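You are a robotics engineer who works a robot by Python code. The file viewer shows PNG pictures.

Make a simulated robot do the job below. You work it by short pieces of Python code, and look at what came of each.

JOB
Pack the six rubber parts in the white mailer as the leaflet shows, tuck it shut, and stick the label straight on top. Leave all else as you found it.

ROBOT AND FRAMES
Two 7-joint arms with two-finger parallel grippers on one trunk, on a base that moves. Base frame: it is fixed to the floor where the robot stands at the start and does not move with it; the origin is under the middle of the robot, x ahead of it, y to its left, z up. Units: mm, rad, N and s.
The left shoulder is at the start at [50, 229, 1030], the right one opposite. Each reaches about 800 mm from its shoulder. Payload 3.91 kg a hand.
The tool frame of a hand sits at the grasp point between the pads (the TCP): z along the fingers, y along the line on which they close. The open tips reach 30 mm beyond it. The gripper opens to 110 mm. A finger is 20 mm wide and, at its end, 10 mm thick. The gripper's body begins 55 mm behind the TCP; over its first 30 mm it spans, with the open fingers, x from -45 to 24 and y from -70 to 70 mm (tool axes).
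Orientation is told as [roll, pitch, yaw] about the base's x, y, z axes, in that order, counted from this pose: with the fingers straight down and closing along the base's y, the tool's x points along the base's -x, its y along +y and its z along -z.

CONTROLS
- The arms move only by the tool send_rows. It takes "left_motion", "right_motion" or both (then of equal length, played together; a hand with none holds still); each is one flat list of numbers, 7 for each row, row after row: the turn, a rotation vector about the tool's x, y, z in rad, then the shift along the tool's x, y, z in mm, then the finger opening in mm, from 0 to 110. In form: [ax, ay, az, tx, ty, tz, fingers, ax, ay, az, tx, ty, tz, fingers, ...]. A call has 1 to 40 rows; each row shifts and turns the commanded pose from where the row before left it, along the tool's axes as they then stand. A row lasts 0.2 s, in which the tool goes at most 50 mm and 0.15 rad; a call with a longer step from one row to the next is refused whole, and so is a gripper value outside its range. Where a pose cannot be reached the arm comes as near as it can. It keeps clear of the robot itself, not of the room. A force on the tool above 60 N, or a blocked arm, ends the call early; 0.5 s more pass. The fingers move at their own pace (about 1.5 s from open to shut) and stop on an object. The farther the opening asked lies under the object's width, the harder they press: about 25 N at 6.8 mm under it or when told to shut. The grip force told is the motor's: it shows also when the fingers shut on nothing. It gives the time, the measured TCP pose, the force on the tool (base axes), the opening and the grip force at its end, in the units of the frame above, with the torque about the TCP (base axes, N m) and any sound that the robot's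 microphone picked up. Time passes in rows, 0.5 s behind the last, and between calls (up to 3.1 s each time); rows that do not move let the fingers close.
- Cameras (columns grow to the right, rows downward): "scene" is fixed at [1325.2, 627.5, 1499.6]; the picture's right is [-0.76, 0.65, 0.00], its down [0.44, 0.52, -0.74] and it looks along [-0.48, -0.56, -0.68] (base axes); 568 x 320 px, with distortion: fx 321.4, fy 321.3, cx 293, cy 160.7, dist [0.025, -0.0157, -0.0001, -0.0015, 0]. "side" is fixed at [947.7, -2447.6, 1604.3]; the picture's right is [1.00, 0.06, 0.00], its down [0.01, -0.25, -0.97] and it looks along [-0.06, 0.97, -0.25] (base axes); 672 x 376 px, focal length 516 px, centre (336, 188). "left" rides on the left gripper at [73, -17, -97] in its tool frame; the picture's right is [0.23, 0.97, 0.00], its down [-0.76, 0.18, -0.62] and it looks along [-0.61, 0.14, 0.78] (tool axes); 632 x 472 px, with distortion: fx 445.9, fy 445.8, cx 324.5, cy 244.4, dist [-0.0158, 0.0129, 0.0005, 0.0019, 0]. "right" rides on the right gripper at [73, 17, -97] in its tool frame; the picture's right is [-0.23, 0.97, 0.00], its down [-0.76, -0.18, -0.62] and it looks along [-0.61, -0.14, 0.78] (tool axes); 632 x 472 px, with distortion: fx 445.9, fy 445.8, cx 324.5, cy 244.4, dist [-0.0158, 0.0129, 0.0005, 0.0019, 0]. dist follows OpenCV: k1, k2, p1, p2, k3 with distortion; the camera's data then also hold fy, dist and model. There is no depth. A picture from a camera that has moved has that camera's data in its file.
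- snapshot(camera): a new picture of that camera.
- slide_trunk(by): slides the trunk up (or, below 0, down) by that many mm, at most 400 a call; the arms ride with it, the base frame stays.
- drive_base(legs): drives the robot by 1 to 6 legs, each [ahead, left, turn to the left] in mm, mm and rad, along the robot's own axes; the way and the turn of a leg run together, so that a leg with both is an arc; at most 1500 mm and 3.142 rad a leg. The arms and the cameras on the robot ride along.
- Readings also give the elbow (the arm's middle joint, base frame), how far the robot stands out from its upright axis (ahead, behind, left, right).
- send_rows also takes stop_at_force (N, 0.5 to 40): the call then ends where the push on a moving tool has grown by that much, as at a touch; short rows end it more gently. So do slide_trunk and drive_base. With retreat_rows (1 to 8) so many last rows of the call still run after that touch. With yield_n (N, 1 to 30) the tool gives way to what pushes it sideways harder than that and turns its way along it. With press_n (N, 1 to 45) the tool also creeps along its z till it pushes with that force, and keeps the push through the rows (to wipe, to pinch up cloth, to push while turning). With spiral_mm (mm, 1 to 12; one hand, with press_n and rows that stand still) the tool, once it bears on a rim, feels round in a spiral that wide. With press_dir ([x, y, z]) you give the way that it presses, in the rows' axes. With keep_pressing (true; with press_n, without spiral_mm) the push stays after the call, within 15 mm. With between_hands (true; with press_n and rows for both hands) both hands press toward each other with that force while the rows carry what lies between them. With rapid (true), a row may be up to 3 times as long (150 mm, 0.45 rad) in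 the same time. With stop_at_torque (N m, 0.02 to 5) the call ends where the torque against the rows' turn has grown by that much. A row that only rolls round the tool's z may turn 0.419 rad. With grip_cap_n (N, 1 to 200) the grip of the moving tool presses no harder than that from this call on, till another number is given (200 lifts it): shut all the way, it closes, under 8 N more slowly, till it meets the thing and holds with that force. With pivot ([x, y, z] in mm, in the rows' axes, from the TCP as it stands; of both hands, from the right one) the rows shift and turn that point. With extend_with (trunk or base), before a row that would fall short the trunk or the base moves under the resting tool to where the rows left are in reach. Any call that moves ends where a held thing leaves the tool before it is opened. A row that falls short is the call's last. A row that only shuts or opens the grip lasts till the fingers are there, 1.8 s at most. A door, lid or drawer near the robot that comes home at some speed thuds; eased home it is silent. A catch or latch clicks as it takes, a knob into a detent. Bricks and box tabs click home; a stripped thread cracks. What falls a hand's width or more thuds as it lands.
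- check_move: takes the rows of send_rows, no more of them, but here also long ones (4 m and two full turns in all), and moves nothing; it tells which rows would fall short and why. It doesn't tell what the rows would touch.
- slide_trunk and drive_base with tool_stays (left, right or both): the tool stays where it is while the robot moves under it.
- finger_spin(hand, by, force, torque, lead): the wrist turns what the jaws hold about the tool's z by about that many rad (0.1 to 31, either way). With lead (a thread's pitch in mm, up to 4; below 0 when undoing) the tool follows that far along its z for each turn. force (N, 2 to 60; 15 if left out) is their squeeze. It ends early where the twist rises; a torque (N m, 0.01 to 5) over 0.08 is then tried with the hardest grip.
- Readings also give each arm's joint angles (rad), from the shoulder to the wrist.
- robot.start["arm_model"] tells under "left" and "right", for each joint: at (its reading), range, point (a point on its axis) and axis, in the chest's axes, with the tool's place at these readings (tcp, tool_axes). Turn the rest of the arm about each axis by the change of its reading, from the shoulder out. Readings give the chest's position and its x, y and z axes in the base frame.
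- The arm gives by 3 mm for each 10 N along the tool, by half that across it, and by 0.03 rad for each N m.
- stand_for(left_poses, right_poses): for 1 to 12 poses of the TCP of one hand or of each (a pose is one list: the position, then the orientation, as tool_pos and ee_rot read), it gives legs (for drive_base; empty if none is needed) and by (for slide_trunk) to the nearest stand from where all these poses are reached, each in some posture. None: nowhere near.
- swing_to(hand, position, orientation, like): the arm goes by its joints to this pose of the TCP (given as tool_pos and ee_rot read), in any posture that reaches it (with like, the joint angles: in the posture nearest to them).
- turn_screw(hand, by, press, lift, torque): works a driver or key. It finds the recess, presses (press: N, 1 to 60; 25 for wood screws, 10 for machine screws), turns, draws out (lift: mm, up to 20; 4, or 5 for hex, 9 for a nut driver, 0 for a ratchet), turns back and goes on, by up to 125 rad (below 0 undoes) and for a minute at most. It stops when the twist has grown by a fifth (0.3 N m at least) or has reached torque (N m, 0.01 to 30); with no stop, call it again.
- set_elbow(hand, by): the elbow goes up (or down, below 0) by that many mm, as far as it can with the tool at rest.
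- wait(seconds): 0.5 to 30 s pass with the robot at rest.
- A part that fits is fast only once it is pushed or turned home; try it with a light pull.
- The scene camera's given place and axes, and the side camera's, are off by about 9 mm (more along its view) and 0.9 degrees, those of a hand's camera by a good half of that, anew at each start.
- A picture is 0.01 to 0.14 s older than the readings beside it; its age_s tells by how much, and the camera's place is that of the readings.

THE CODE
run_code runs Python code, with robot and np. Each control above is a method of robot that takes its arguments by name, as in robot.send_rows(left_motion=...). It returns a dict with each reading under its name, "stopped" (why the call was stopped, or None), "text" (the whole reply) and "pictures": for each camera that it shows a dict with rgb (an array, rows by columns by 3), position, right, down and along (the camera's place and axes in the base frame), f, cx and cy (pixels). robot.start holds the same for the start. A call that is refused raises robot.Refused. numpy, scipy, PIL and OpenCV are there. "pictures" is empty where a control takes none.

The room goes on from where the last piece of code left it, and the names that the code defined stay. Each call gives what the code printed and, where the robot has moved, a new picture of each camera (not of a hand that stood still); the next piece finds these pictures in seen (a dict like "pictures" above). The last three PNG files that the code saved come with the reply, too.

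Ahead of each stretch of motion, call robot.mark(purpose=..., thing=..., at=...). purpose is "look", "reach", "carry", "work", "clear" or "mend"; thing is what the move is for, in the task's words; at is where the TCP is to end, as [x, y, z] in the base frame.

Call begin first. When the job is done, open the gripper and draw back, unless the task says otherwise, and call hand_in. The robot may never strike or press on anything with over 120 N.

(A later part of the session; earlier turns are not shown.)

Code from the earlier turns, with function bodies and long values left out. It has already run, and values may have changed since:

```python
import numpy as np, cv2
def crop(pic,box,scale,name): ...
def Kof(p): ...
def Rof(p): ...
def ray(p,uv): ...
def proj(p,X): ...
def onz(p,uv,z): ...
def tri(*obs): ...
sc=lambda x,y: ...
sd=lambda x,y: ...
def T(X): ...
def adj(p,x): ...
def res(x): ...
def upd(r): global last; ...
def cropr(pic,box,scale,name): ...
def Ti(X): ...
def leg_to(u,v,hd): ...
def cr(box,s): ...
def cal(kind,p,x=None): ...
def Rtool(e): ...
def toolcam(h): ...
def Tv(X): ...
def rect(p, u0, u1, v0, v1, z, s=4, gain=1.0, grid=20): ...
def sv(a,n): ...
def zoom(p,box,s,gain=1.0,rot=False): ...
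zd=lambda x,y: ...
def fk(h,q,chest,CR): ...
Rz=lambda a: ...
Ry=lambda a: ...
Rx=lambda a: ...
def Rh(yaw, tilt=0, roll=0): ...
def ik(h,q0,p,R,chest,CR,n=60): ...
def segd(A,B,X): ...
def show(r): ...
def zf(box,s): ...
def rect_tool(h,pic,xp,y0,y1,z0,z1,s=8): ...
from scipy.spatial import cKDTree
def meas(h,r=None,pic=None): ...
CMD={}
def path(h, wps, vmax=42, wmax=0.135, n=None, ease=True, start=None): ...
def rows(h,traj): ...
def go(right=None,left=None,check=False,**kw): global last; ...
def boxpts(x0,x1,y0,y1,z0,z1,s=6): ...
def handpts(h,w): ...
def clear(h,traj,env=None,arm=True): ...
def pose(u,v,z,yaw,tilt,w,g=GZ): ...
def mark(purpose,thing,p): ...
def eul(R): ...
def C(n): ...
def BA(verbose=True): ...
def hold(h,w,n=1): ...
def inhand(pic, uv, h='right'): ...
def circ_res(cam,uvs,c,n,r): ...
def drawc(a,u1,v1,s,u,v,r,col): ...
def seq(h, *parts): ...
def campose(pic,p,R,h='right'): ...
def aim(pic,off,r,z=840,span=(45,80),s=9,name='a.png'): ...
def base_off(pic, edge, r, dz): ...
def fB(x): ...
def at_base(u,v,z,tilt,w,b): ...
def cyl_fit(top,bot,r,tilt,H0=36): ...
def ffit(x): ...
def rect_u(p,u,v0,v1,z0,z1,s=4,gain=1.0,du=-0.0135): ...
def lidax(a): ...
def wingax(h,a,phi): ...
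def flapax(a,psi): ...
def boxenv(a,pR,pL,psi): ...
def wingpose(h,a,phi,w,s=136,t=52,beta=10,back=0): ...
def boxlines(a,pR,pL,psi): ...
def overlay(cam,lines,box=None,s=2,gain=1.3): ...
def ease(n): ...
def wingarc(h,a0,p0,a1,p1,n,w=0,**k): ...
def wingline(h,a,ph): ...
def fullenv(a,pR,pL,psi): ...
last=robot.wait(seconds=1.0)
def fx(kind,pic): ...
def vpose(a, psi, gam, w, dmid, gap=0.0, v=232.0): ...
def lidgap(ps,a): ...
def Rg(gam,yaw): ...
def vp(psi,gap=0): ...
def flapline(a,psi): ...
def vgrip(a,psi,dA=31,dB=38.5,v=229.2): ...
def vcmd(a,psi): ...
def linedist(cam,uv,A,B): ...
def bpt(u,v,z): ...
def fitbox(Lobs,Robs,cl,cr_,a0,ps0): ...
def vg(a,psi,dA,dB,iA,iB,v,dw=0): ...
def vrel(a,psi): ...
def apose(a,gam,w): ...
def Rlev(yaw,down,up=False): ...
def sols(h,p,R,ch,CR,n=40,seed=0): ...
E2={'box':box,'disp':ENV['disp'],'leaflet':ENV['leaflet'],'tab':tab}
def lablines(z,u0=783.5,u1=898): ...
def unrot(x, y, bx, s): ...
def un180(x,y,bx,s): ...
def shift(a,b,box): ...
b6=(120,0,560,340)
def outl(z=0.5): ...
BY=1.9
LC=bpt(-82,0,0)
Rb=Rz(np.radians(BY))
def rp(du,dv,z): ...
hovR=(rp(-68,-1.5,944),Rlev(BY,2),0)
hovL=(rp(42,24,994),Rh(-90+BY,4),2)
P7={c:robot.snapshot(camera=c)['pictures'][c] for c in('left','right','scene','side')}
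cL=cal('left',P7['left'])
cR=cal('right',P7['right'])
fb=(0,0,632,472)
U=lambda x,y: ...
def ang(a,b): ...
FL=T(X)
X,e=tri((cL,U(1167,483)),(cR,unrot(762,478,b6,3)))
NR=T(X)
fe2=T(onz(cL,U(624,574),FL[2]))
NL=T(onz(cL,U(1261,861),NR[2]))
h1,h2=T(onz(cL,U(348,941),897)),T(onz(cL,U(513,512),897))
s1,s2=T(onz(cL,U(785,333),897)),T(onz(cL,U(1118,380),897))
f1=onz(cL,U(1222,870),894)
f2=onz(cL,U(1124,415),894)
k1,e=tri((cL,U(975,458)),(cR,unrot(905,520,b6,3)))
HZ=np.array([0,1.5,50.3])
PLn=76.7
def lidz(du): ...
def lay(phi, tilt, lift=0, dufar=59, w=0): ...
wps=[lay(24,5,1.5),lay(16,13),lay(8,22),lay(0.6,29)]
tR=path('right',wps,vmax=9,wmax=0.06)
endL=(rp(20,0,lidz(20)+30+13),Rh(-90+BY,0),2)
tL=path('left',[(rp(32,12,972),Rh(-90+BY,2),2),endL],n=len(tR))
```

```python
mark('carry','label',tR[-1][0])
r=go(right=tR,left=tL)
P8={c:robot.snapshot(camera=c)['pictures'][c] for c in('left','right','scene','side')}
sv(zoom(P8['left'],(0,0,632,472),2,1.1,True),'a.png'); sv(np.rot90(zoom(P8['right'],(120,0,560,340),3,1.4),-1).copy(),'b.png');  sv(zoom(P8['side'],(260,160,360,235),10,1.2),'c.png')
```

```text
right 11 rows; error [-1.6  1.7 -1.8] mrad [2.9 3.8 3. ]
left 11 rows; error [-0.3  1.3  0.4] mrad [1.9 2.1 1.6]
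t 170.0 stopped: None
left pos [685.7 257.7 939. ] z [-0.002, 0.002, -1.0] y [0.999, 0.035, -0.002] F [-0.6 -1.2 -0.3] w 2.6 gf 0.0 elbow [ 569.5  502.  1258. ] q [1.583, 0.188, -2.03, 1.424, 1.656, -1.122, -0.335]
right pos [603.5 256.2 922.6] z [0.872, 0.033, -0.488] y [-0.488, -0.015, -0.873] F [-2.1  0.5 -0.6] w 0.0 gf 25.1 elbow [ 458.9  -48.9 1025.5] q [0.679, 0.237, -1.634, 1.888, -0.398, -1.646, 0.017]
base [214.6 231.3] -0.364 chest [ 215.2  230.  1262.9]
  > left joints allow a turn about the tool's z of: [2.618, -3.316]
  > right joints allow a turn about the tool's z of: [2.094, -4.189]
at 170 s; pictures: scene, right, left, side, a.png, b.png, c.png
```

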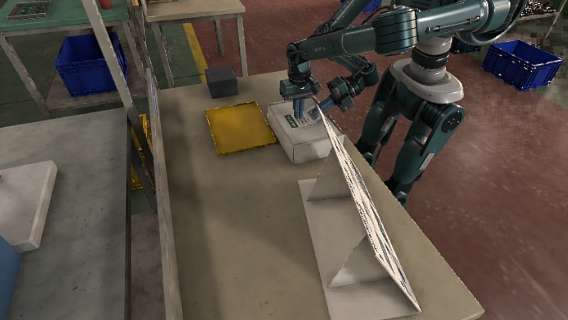

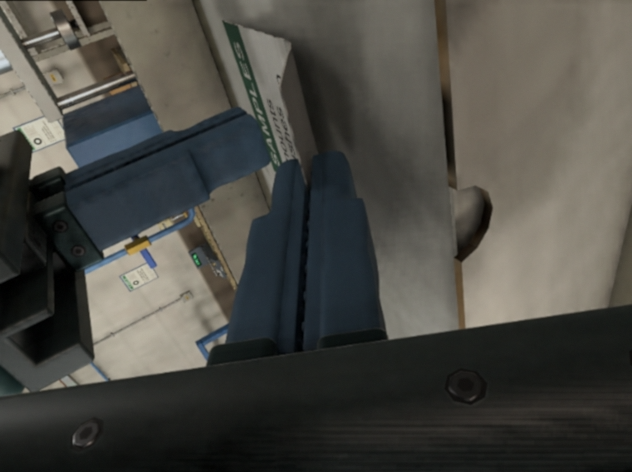

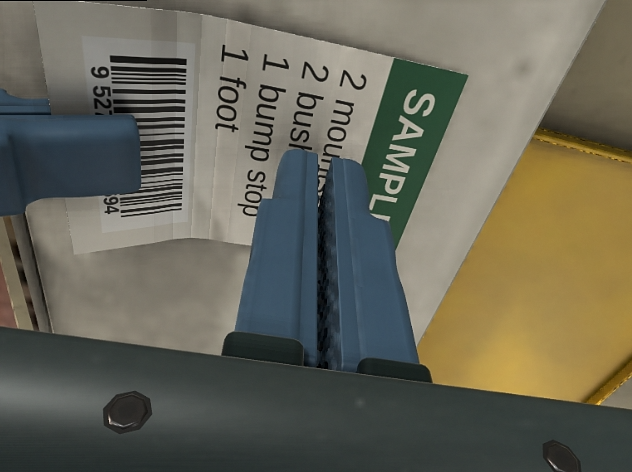

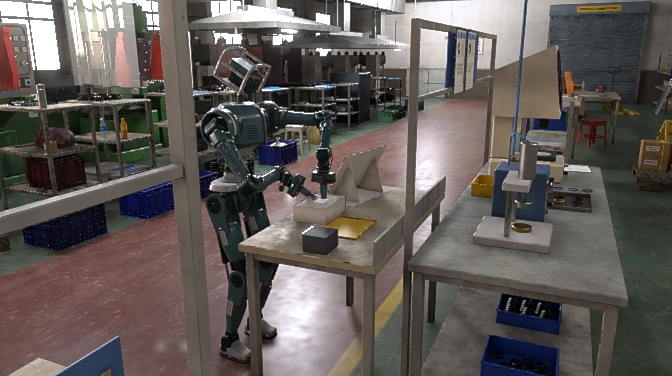

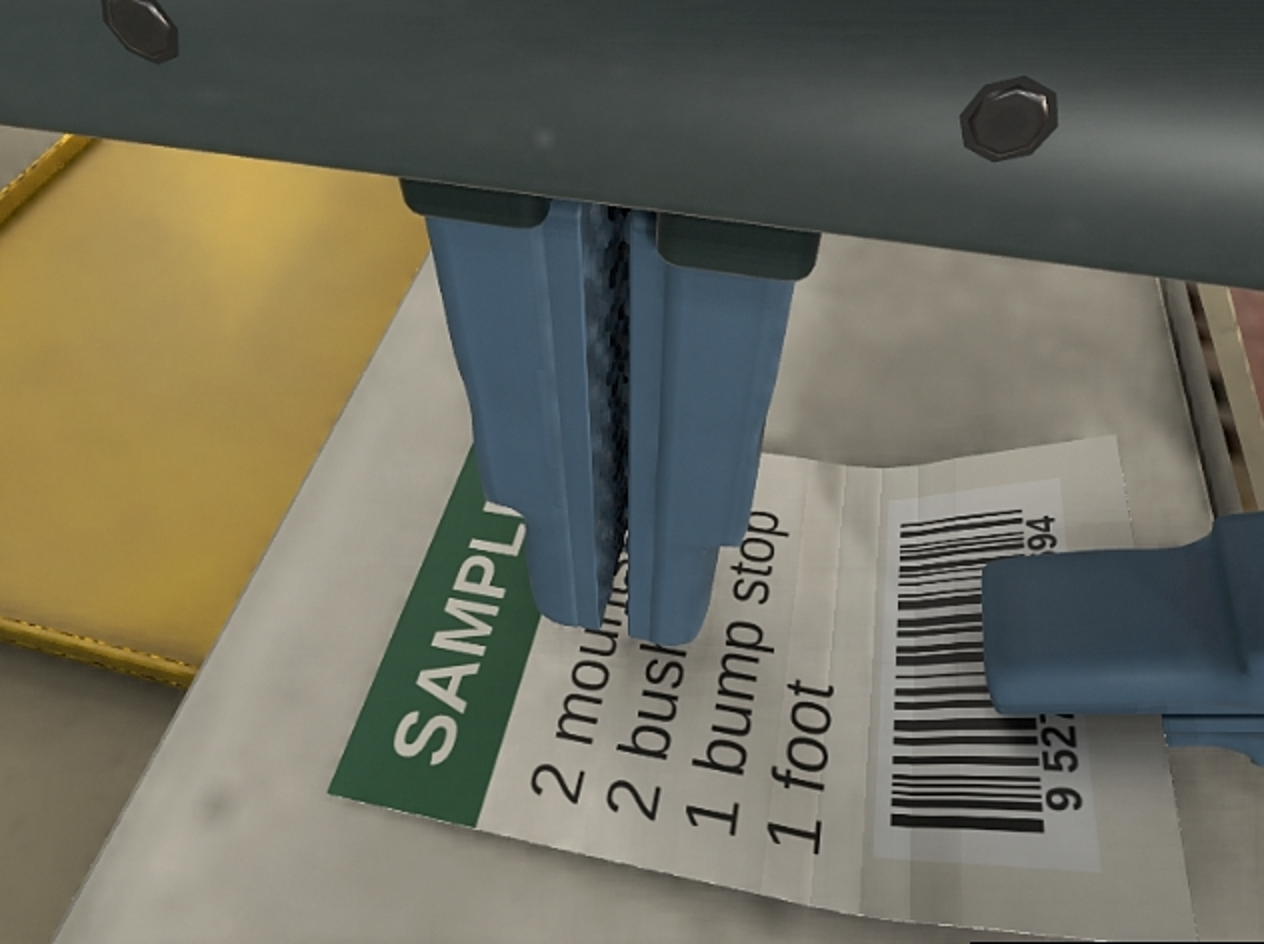

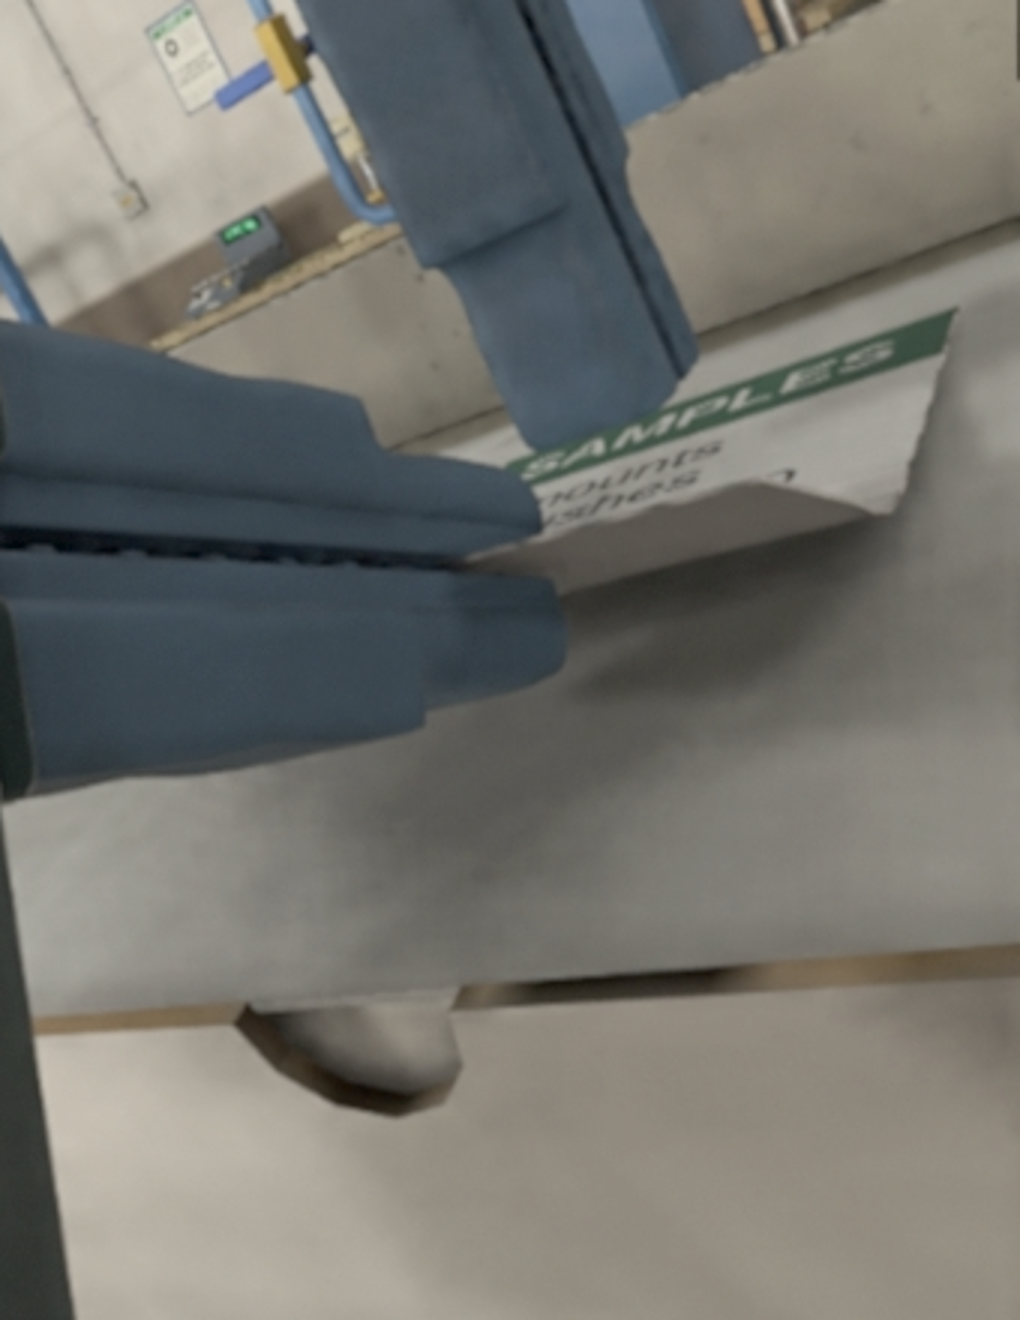

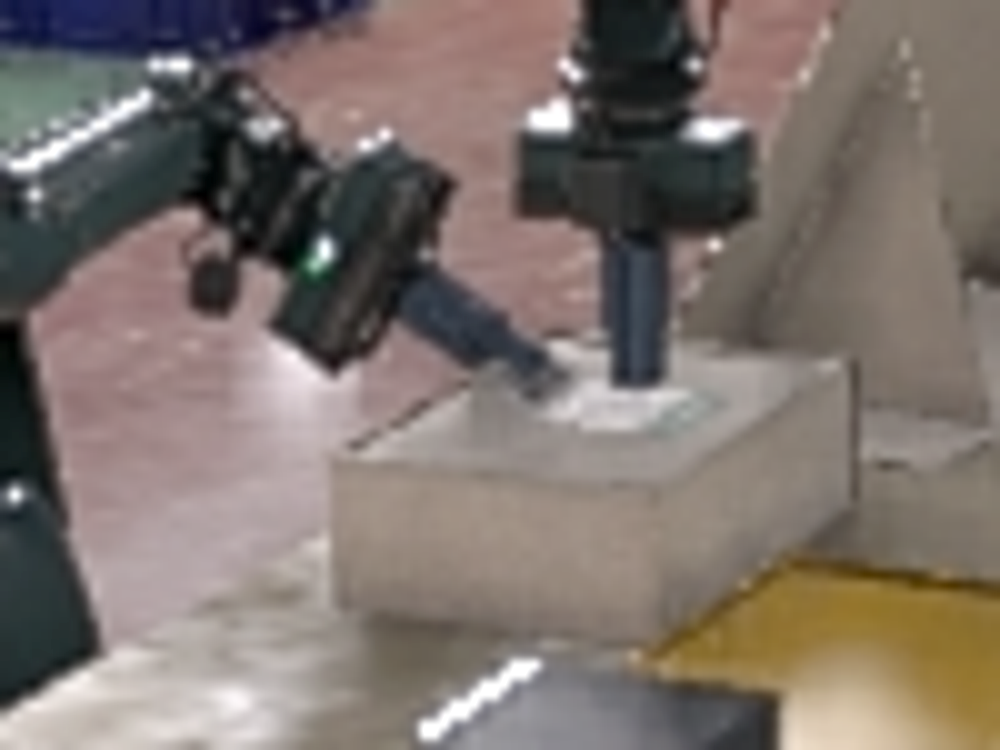

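```python
cL=cal('left',P8['left']); cR=cal('right',P8['right'])
X,e=tri((cL,U(329,793)),(cR,unrot(470,476,b6,3))); print('FL?',T(X),e)
for z in(896,897.5):
    a,b=T(onz(cL,U(329,793),z)),T(onz(cL,U(472,446),z)); print('far edge',a,b,ang(b,a)-90)
    c=T(onz(cL,U(478,828),z)); d=T(onz(cL,U(790,899),z+1)); print('left side',c,d,ang(d,a))
    h1,h2=T(onz(cL,U(54,941),z)),T(onz(cL,U(429,254),z)); print('hinge',h1,h2,ang(h2,h1)-90)
    print('FR (right cam)',T(onz(cR,unrot(958,308,b6,3),z)))
sv(rect(cL,570,770,170,330,896.5,6,1.0,10),'a.png')
```

```text
FL? [718.  300.3 897.9] [4.2, 4.2]
far edge [721.7 296.4 896. ] [724.2 229.9 896. ] 2.1400000000000006
left side [699.  295.5 896. ] [654.8 293.9 897. ] 2.13
hinge [748.4 323.3 896. ] [753.6 178.9 896. ] 2.0600000000000023
FR (right cam) [718.5 221.4 896. ]
far edge [721.1 296.7 897.5] [723.6 231.  897.5] 2.1400000000000006
left side [698.7 295.9 897.5] [655.  294.3 898.5] 2.13
hinge [747.6 323.3 897.5] [752.7 180.5 897.5] 2.0600000000000023
FR (right cam) [712.9 220.3 897.5]
at 170 s; pictures: a.png
```

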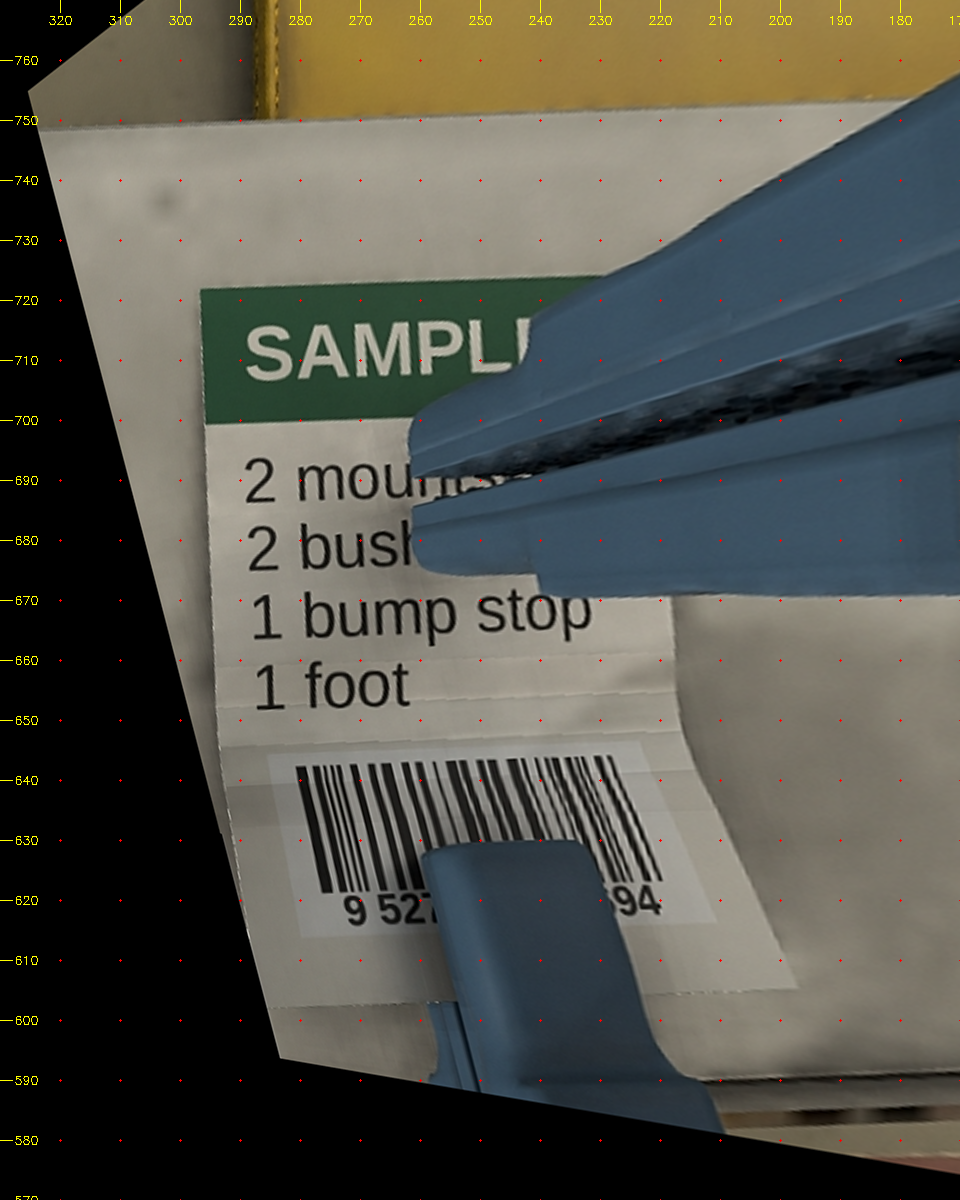

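```python
p0,R0_,w0=CMD['left']
tL=[(p0+[0,0,-3],R0_,w0),(p0+[0,0,-6],R0_,w0)]+[(p0+[0,0,-6],R0_,w0)]*5
mark('work','label',p0+[0,0,-13])
r=go(left=tL,press_n=8,keep_pressing=True)
print(r['text'])
P9={c:robot.snapshot(camera=c)['pictures'][c] for c in('left','right')}
sv(zoom(P9['left'],(0,0,632,472),2,1.1,True),'a.png'); sv(np.rot90(zoom(P9['right'],(120,0,560,340),3,1.4),-1).copy(),'b.png')
```

```text
left 7 rows; error [ 0.6  0.2 -5.3] mrad [-0.1  2.  -0.4]
t 171.5 stopped: None
left pos [686.7 256.6 927.3] z [-0.002, -0.0, -1.0] y [0.999, 0.033, -0.002] F [-0.3  0.5  7.5] w 2.7 gf 0.5 elbow [ 572.9  501.4 1250.2] q [1.555, 0.182, -2.035, 1.401, 1.641, -1.11, -0.34]
right pos [603.8 256.  922.1] z [0.872, 0.032, -0.488] y [-0.488, -0.017, -0.873] F [-1.2  0.4 -1.8] w 0.0 gf 25.1 elbow [ 458.9  -48.9 1025.5] q [0.679, 0.237, -1.634, 1.887, -0.398, -1.644, 0.016]
base [214.6 231.2] -0.364 chest [ 214.8  229.9 1262.9]
  > left_mean force: [-0.99, 1.69, 7.18]
  > right_mean force: [-0.81, 1.2, -1.58]
  > left joints allow a turn about the tool's z of: [2.618, -3.316]
time_s: 171.5
left_tool_pos: [733.0, -9.1, 927.3]
left_ee_rot: [-0.002, 0.0, -1.908]
left_contact_force: [-0.1, 0.6, 7.5]
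left_mean force: [-0.99, 1.69, 7.18]
left_still pressing with: 8
left_wrist_torque: [0.04, 0.04, 0.03]
left_gripper_width: 2.7
left_gripper_force: 0.5
left_joint angles: [1.555, 0.182, -2.035, 1.401, 1.641, -1.11, -0.34]
left_elbow: [715.4, 260.3, 1250.2]
right_tool_pos: [655.5, 20.3, 922.1]
right_ee_rot: [-1.061, -0.001, 1.237]
right_contact_force: [-1.0, 0.8, -1.8]
right_mean force: [-0.81, 1.2, -1.58]
right_wrist_torque: [-0.01, 0.06, 0.03]
right_gripper_width: 0.0
right_gripper_force: 25.1
right_joint angles: [0.679, 0.237, -1.634, 1.887, -0.398, -1.644, 0.016]
right_elbow: [410.2, -211.5, 1025.5]
left joints allow a turn about the tool's z of: [2.618, -3.316]
trunk travel left (down, up): [-483.0, 20.0]
robot x, y, heading: [283.7, 137.9, -0.364]
stands out: [528.0, 295.0, 337.0, 332.0]
chest position: [283.4, 136.7, 1262.9]
chest axes: [[0.936, -0.3519, 0.0006], [0.3519, 0.936, -0.0001], [-0.0006, 0.0003, 1.0]]
at 172 s; pictures: scene, left, side, a.png, b.png
```

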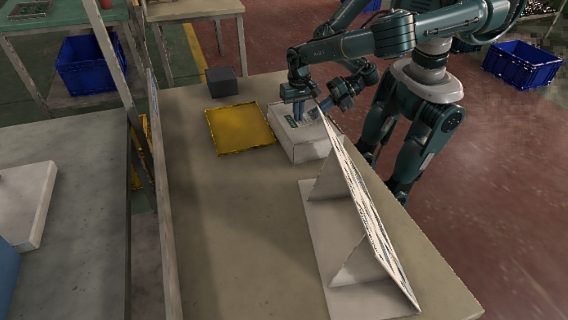

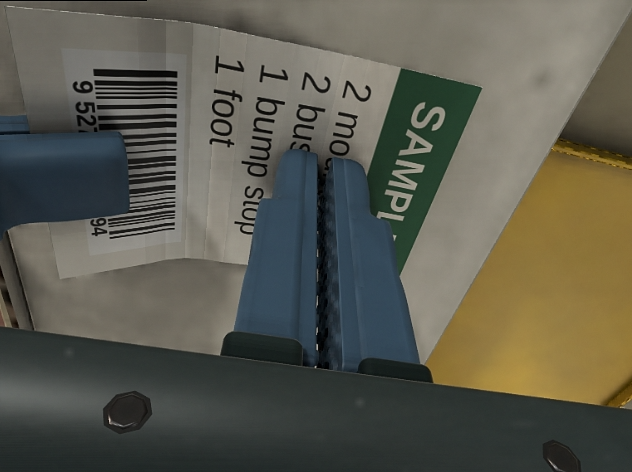

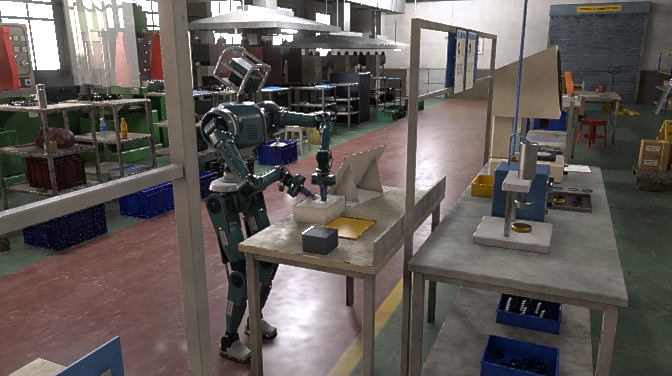

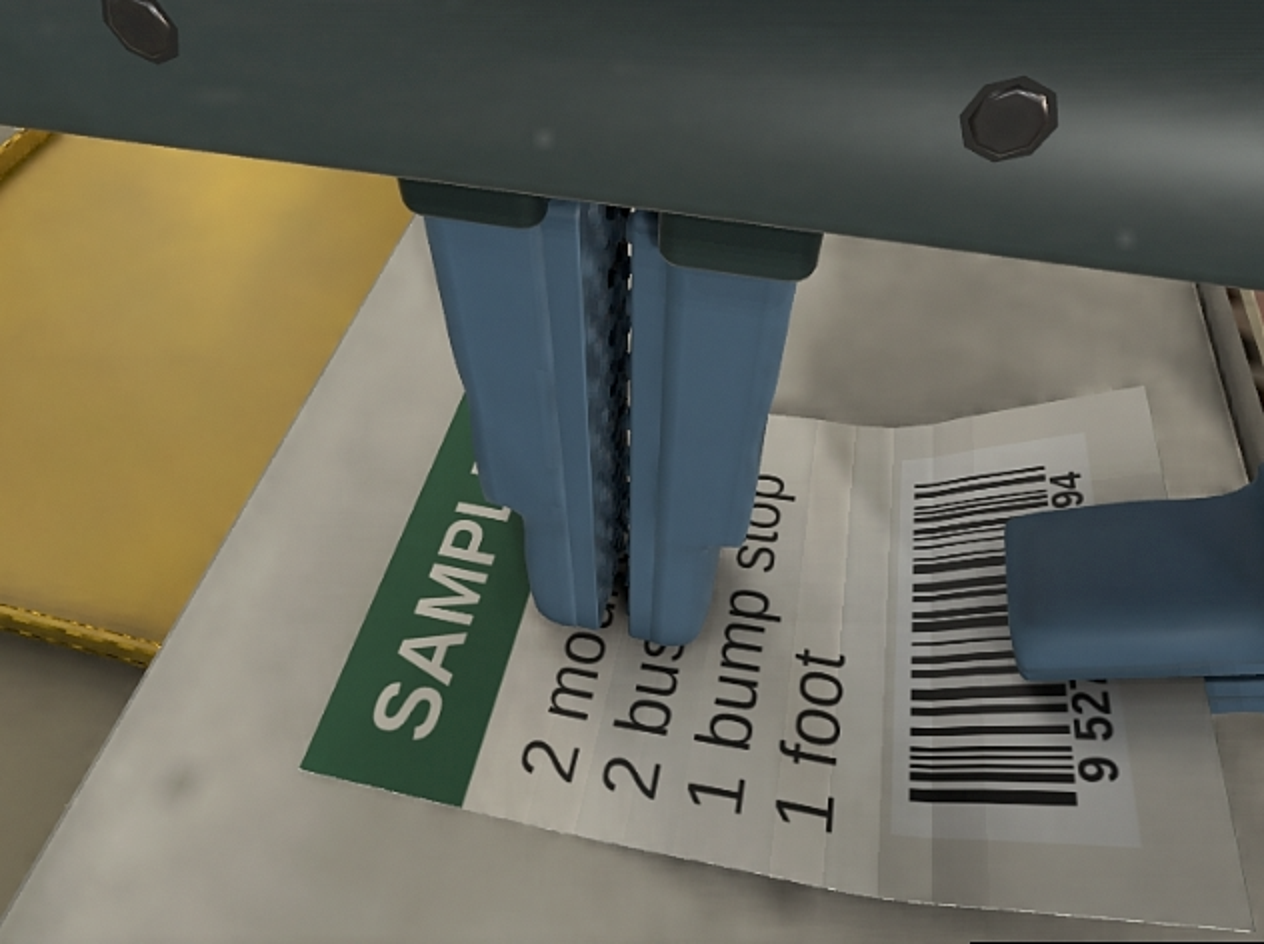

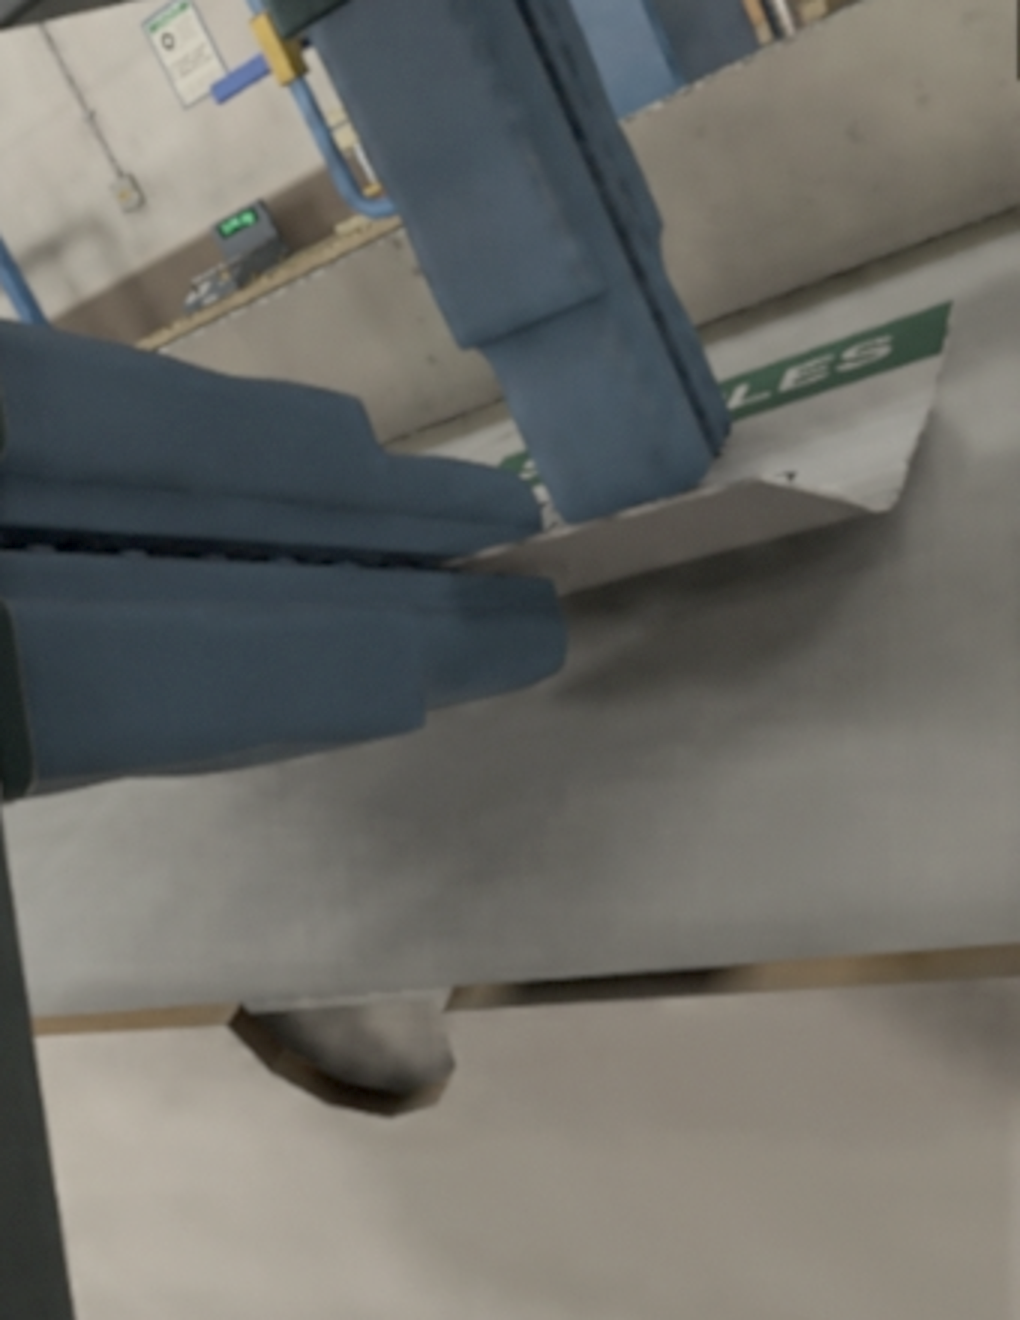

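```python
CMD['left'][0]=meas('left',last)[0]-[0,0,0]
p0,R0_,_=CMD['right']; z_=R0_[:,2]
tR=seq('right',('g',5.5),('p',[(p0-14*z_,R0_,7),(p0-32*z_,R0_,9)],dict(vmax=9,ease=False)))
tR+=path('right',[(p0-52*z_+[0,-30,0],R0_,20),(np.array([545,140,975.]),Rlev(BY,33),55),(np.array([548,80,990.]),Rlev(BY,36),80)],start=tR[-1],vmax=36)
clear('right',tR,E2)
r=go(right=tR,check=True)
mark('clear','label',tR[-1][0])
r=go(right=tR)
P10={c:robot.snapshot(camera=c)['pictures'][c] for c in('left','right')}
sv(zoom(P10['left'],(0,0,632,472),2,1.1,True),'a.png'); sv(np.rot90(zoom(P10['right'],(120,0,560,400),3,1.2),-1).copy(),'b.png')
```

```text
clearances<40: {('fing', 'box'): (1.3, 0)} ikerr 0.0476 q [0.71, 0.89, -1.61, 2.51, -0.26, -1.64, -0.01] elbow [ 406.8 -225.7 1103.5]
13 rows; right hand would fall short: row 12, 13 (row 12: joint 4 at its end (1 is at the shoulder); short by 8.0 mm and 0.0 rad; the last pose is in reach with the trunk moved by -350.0 mm; with extend_with the robot looks for a place from which the rows are in reach)
right 13 rows; error [ 1.4 13.5 -5.3] mrad [ -2.7 -10.6  -1.9]
t 174.8 stopped: None
left pos [686.7 256.6 927.1] z [-0.002, -0.0, -1.0] y [0.999, 0.033, -0.002] F [-1.  -0.3  8.7] w 2.7 gf 0.1 elbow [ 572.9  501.4 1250.2] q [1.555, 0.182, -2.035, 1.403, 1.641, -1.108, -0.34]
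right pos [549.4  93.5 984.7] z [0.815, 0.024, -0.579] y [-0.579, -0.021, -0.815] F [0.2 0.7 0.6] w 77.3 gf 0.1 elbow [ 411.9 -213.9 1088.4] q [0.695, 0.822, -1.616, 2.508, -0.293, -1.676, -0.017]
base [214.6 231.3] -0.364 chest [ 214.7  229.4 1262.5]
  > right hand out of reach, approached as far as the arm can: row 12 (row 12: joint 4 at its end (1 is at the shoulder); short by 6.0 mm and 0.0 rad)
  > right joints allow a turn about the tool's z of: [3.84, -3.84]
at 175 s; pictures: scene, right, side, a.png, b.png
```

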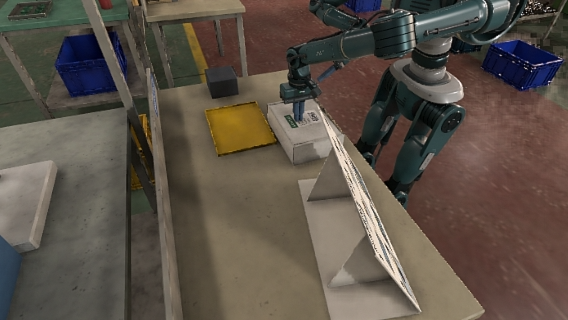

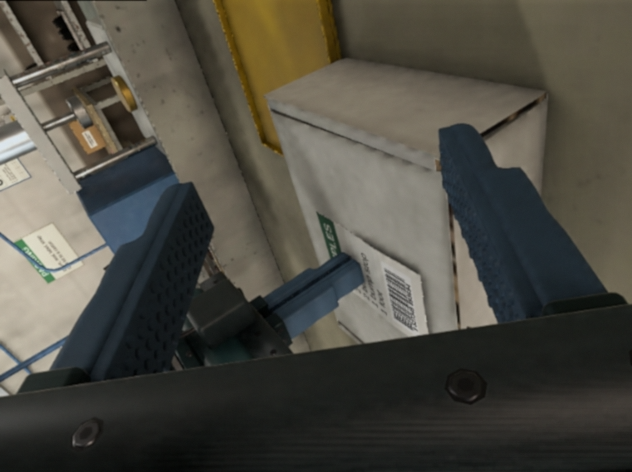

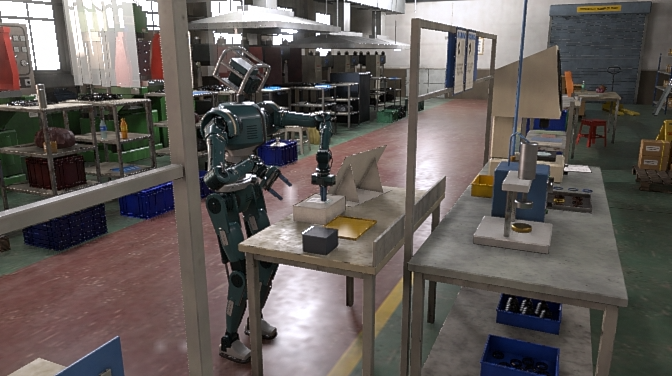

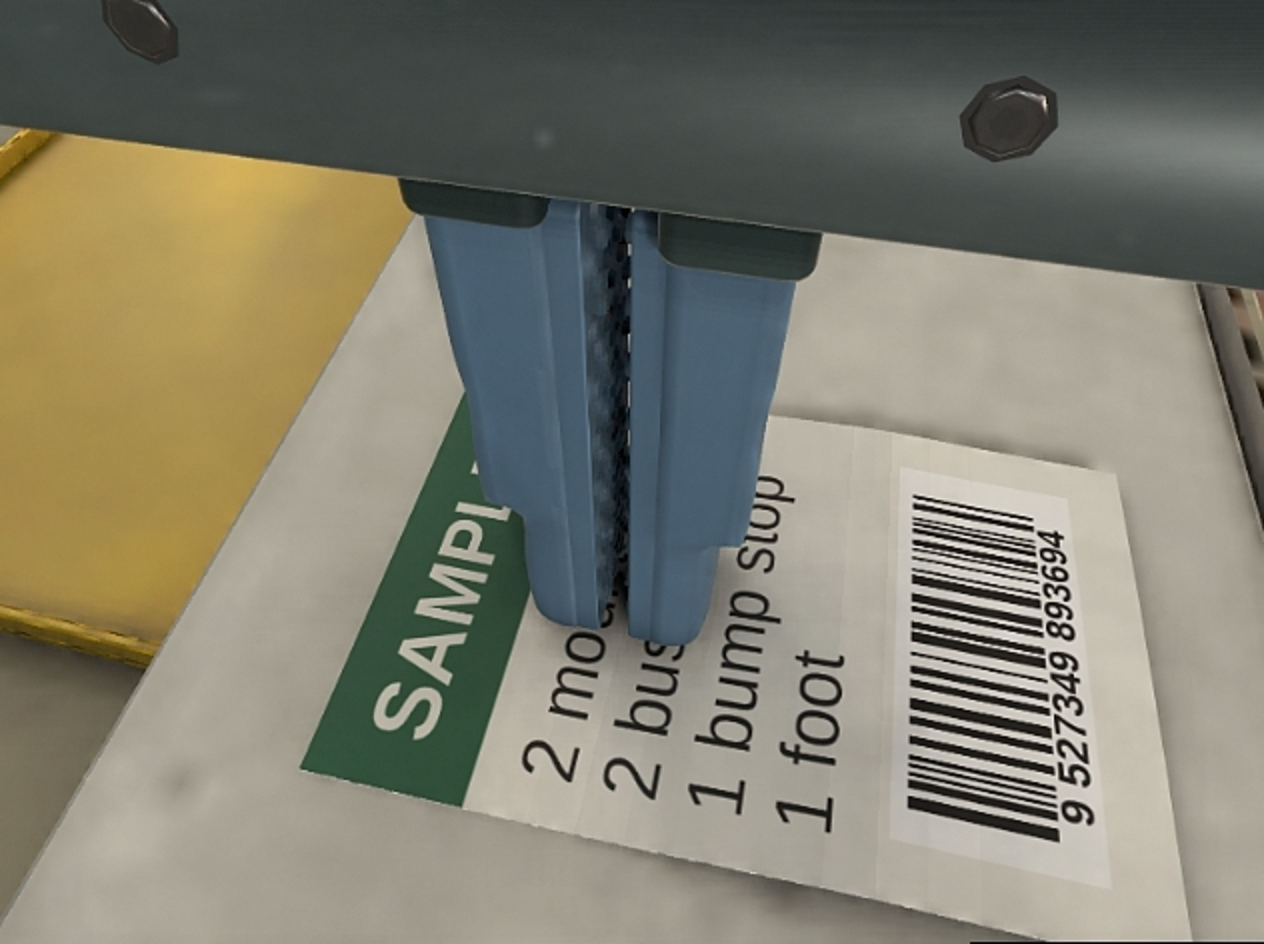

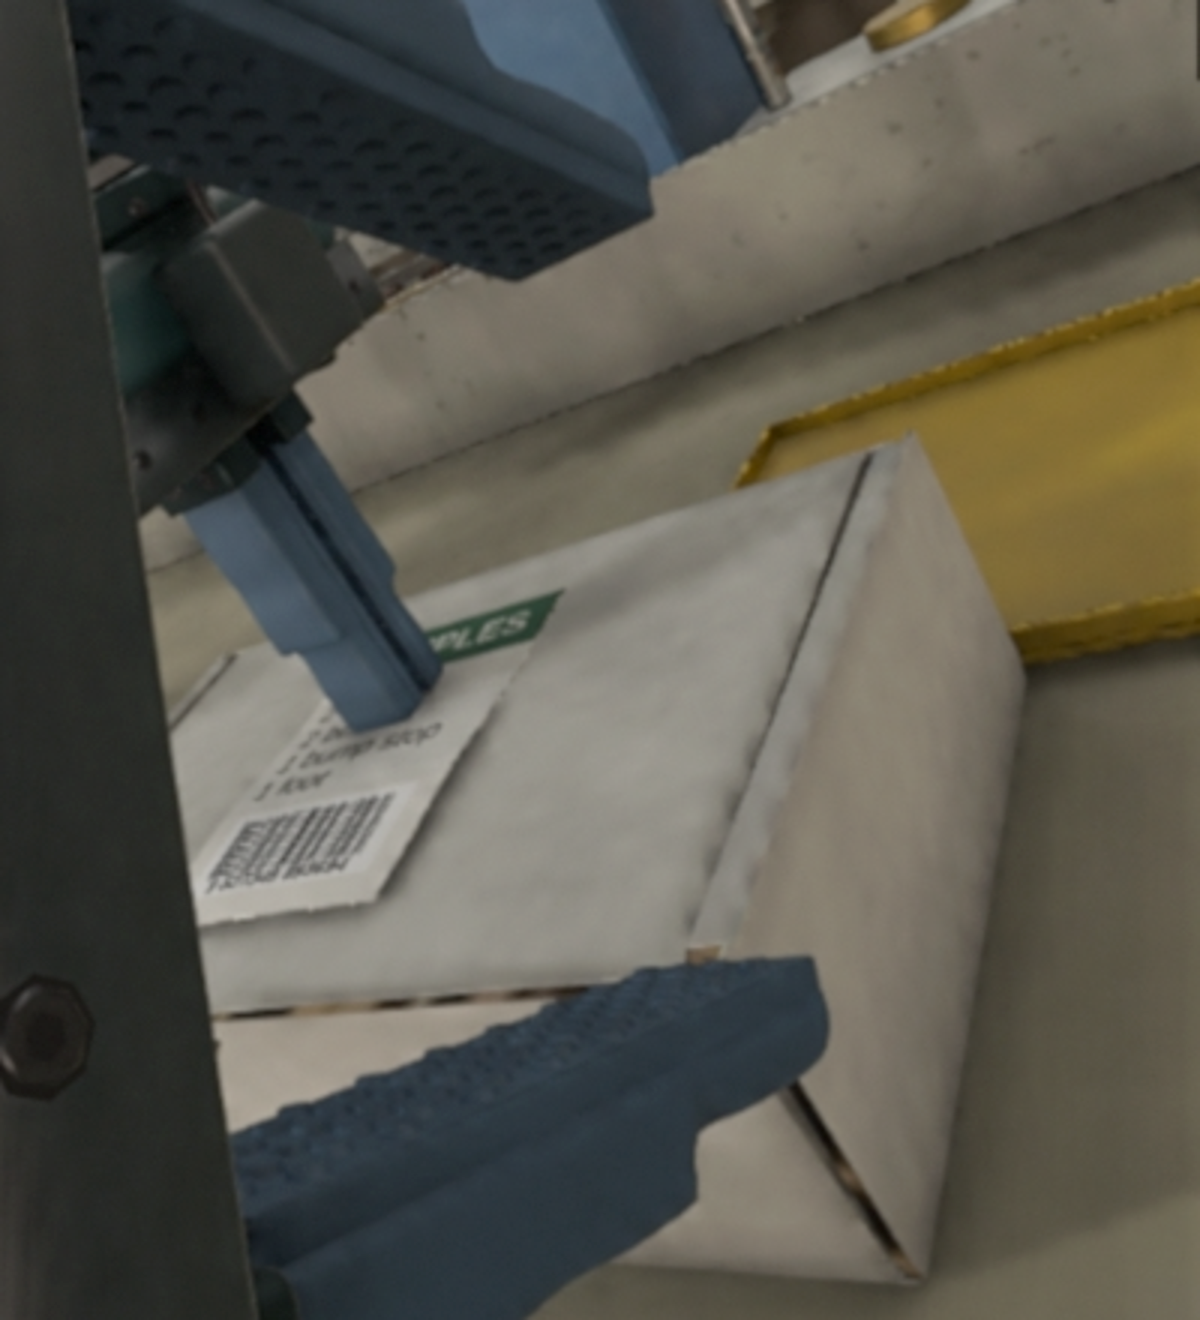

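```python
CMD['right'][0],CMD['right'][1]=meas('right',last)
p0,R0_,w0=CMD['left']
def dab(du_to,dz,n=3):
    p0,R0_,w0=CMD['left']; q=rp(du_to,1.0,p0[2]+dz); d=q-p0
    return [(p0+[0,0,5],R0_,w0),(p0+0.3*d+[0,0,8],R0_,w0),(p0+0.8*d+[0,0,8],R0_,w0),(q+[0,0,5.5],R0_,w0),(q+[0,0,2.5],R0_,w0),(q,R0_,w0)]+[(q,R0_,w0)]*n
tL=dab(0.5,-1.0)
mark('work','label',tL[-1][0])
r=go(left=tL)
P11={c:robot.snapshot(camera=c)['pictures'][c] for c in('left','right')}
sv(zoom(P11['left'],(0,0,632,472),2,1.1,True),'a.png'); sv(np.hstack([np.rot90(zoom(P['right'],(290,190,450,345),5,1.2),-1) for P in(P10,P11)]).copy(),'b.png')
```

```text
left 9 rows; error [-0.7  1.1  0. ] mrad [ 2.1 -1.9 -0.4]
t 176.8 stopped: None
left pos [665.8 257.8 926.3] z [0.002, 0.002, -1.0] y [0.999, 0.033, 0.002] F [-1.1  1.4  9.1] w 2.6 gf 0.1 elbow [ 569.4  506.9 1253.1] q [1.564, 0.204, -2.042, 1.494, 1.6, -1.1, -0.262]
right pos [549.1  93.2 984.6] z [0.815, 0.023, -0.579] y [-0.579, -0.02, -0.815] F [ 0.3  0.3 -0.4] w 77.3 gf 0.0 elbow [ 411.9 -213.9 1088.4] q [0.693, 0.822, -1.618, 2.51, -0.293, -1.676, -0.017]
base [214.6 231.3] -0.364 chest [ 214.5  229.5 1262.6]
  > left_mean force: [-0.57, 1.52, 8.8]
  > right_mean force: [0.24, 0.2, 0.38]
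  > left joints allow a turn about the tool's z of: [2.618, -3.316]
at 177 s; pictures: scene, left, side, a.png, b.png
```

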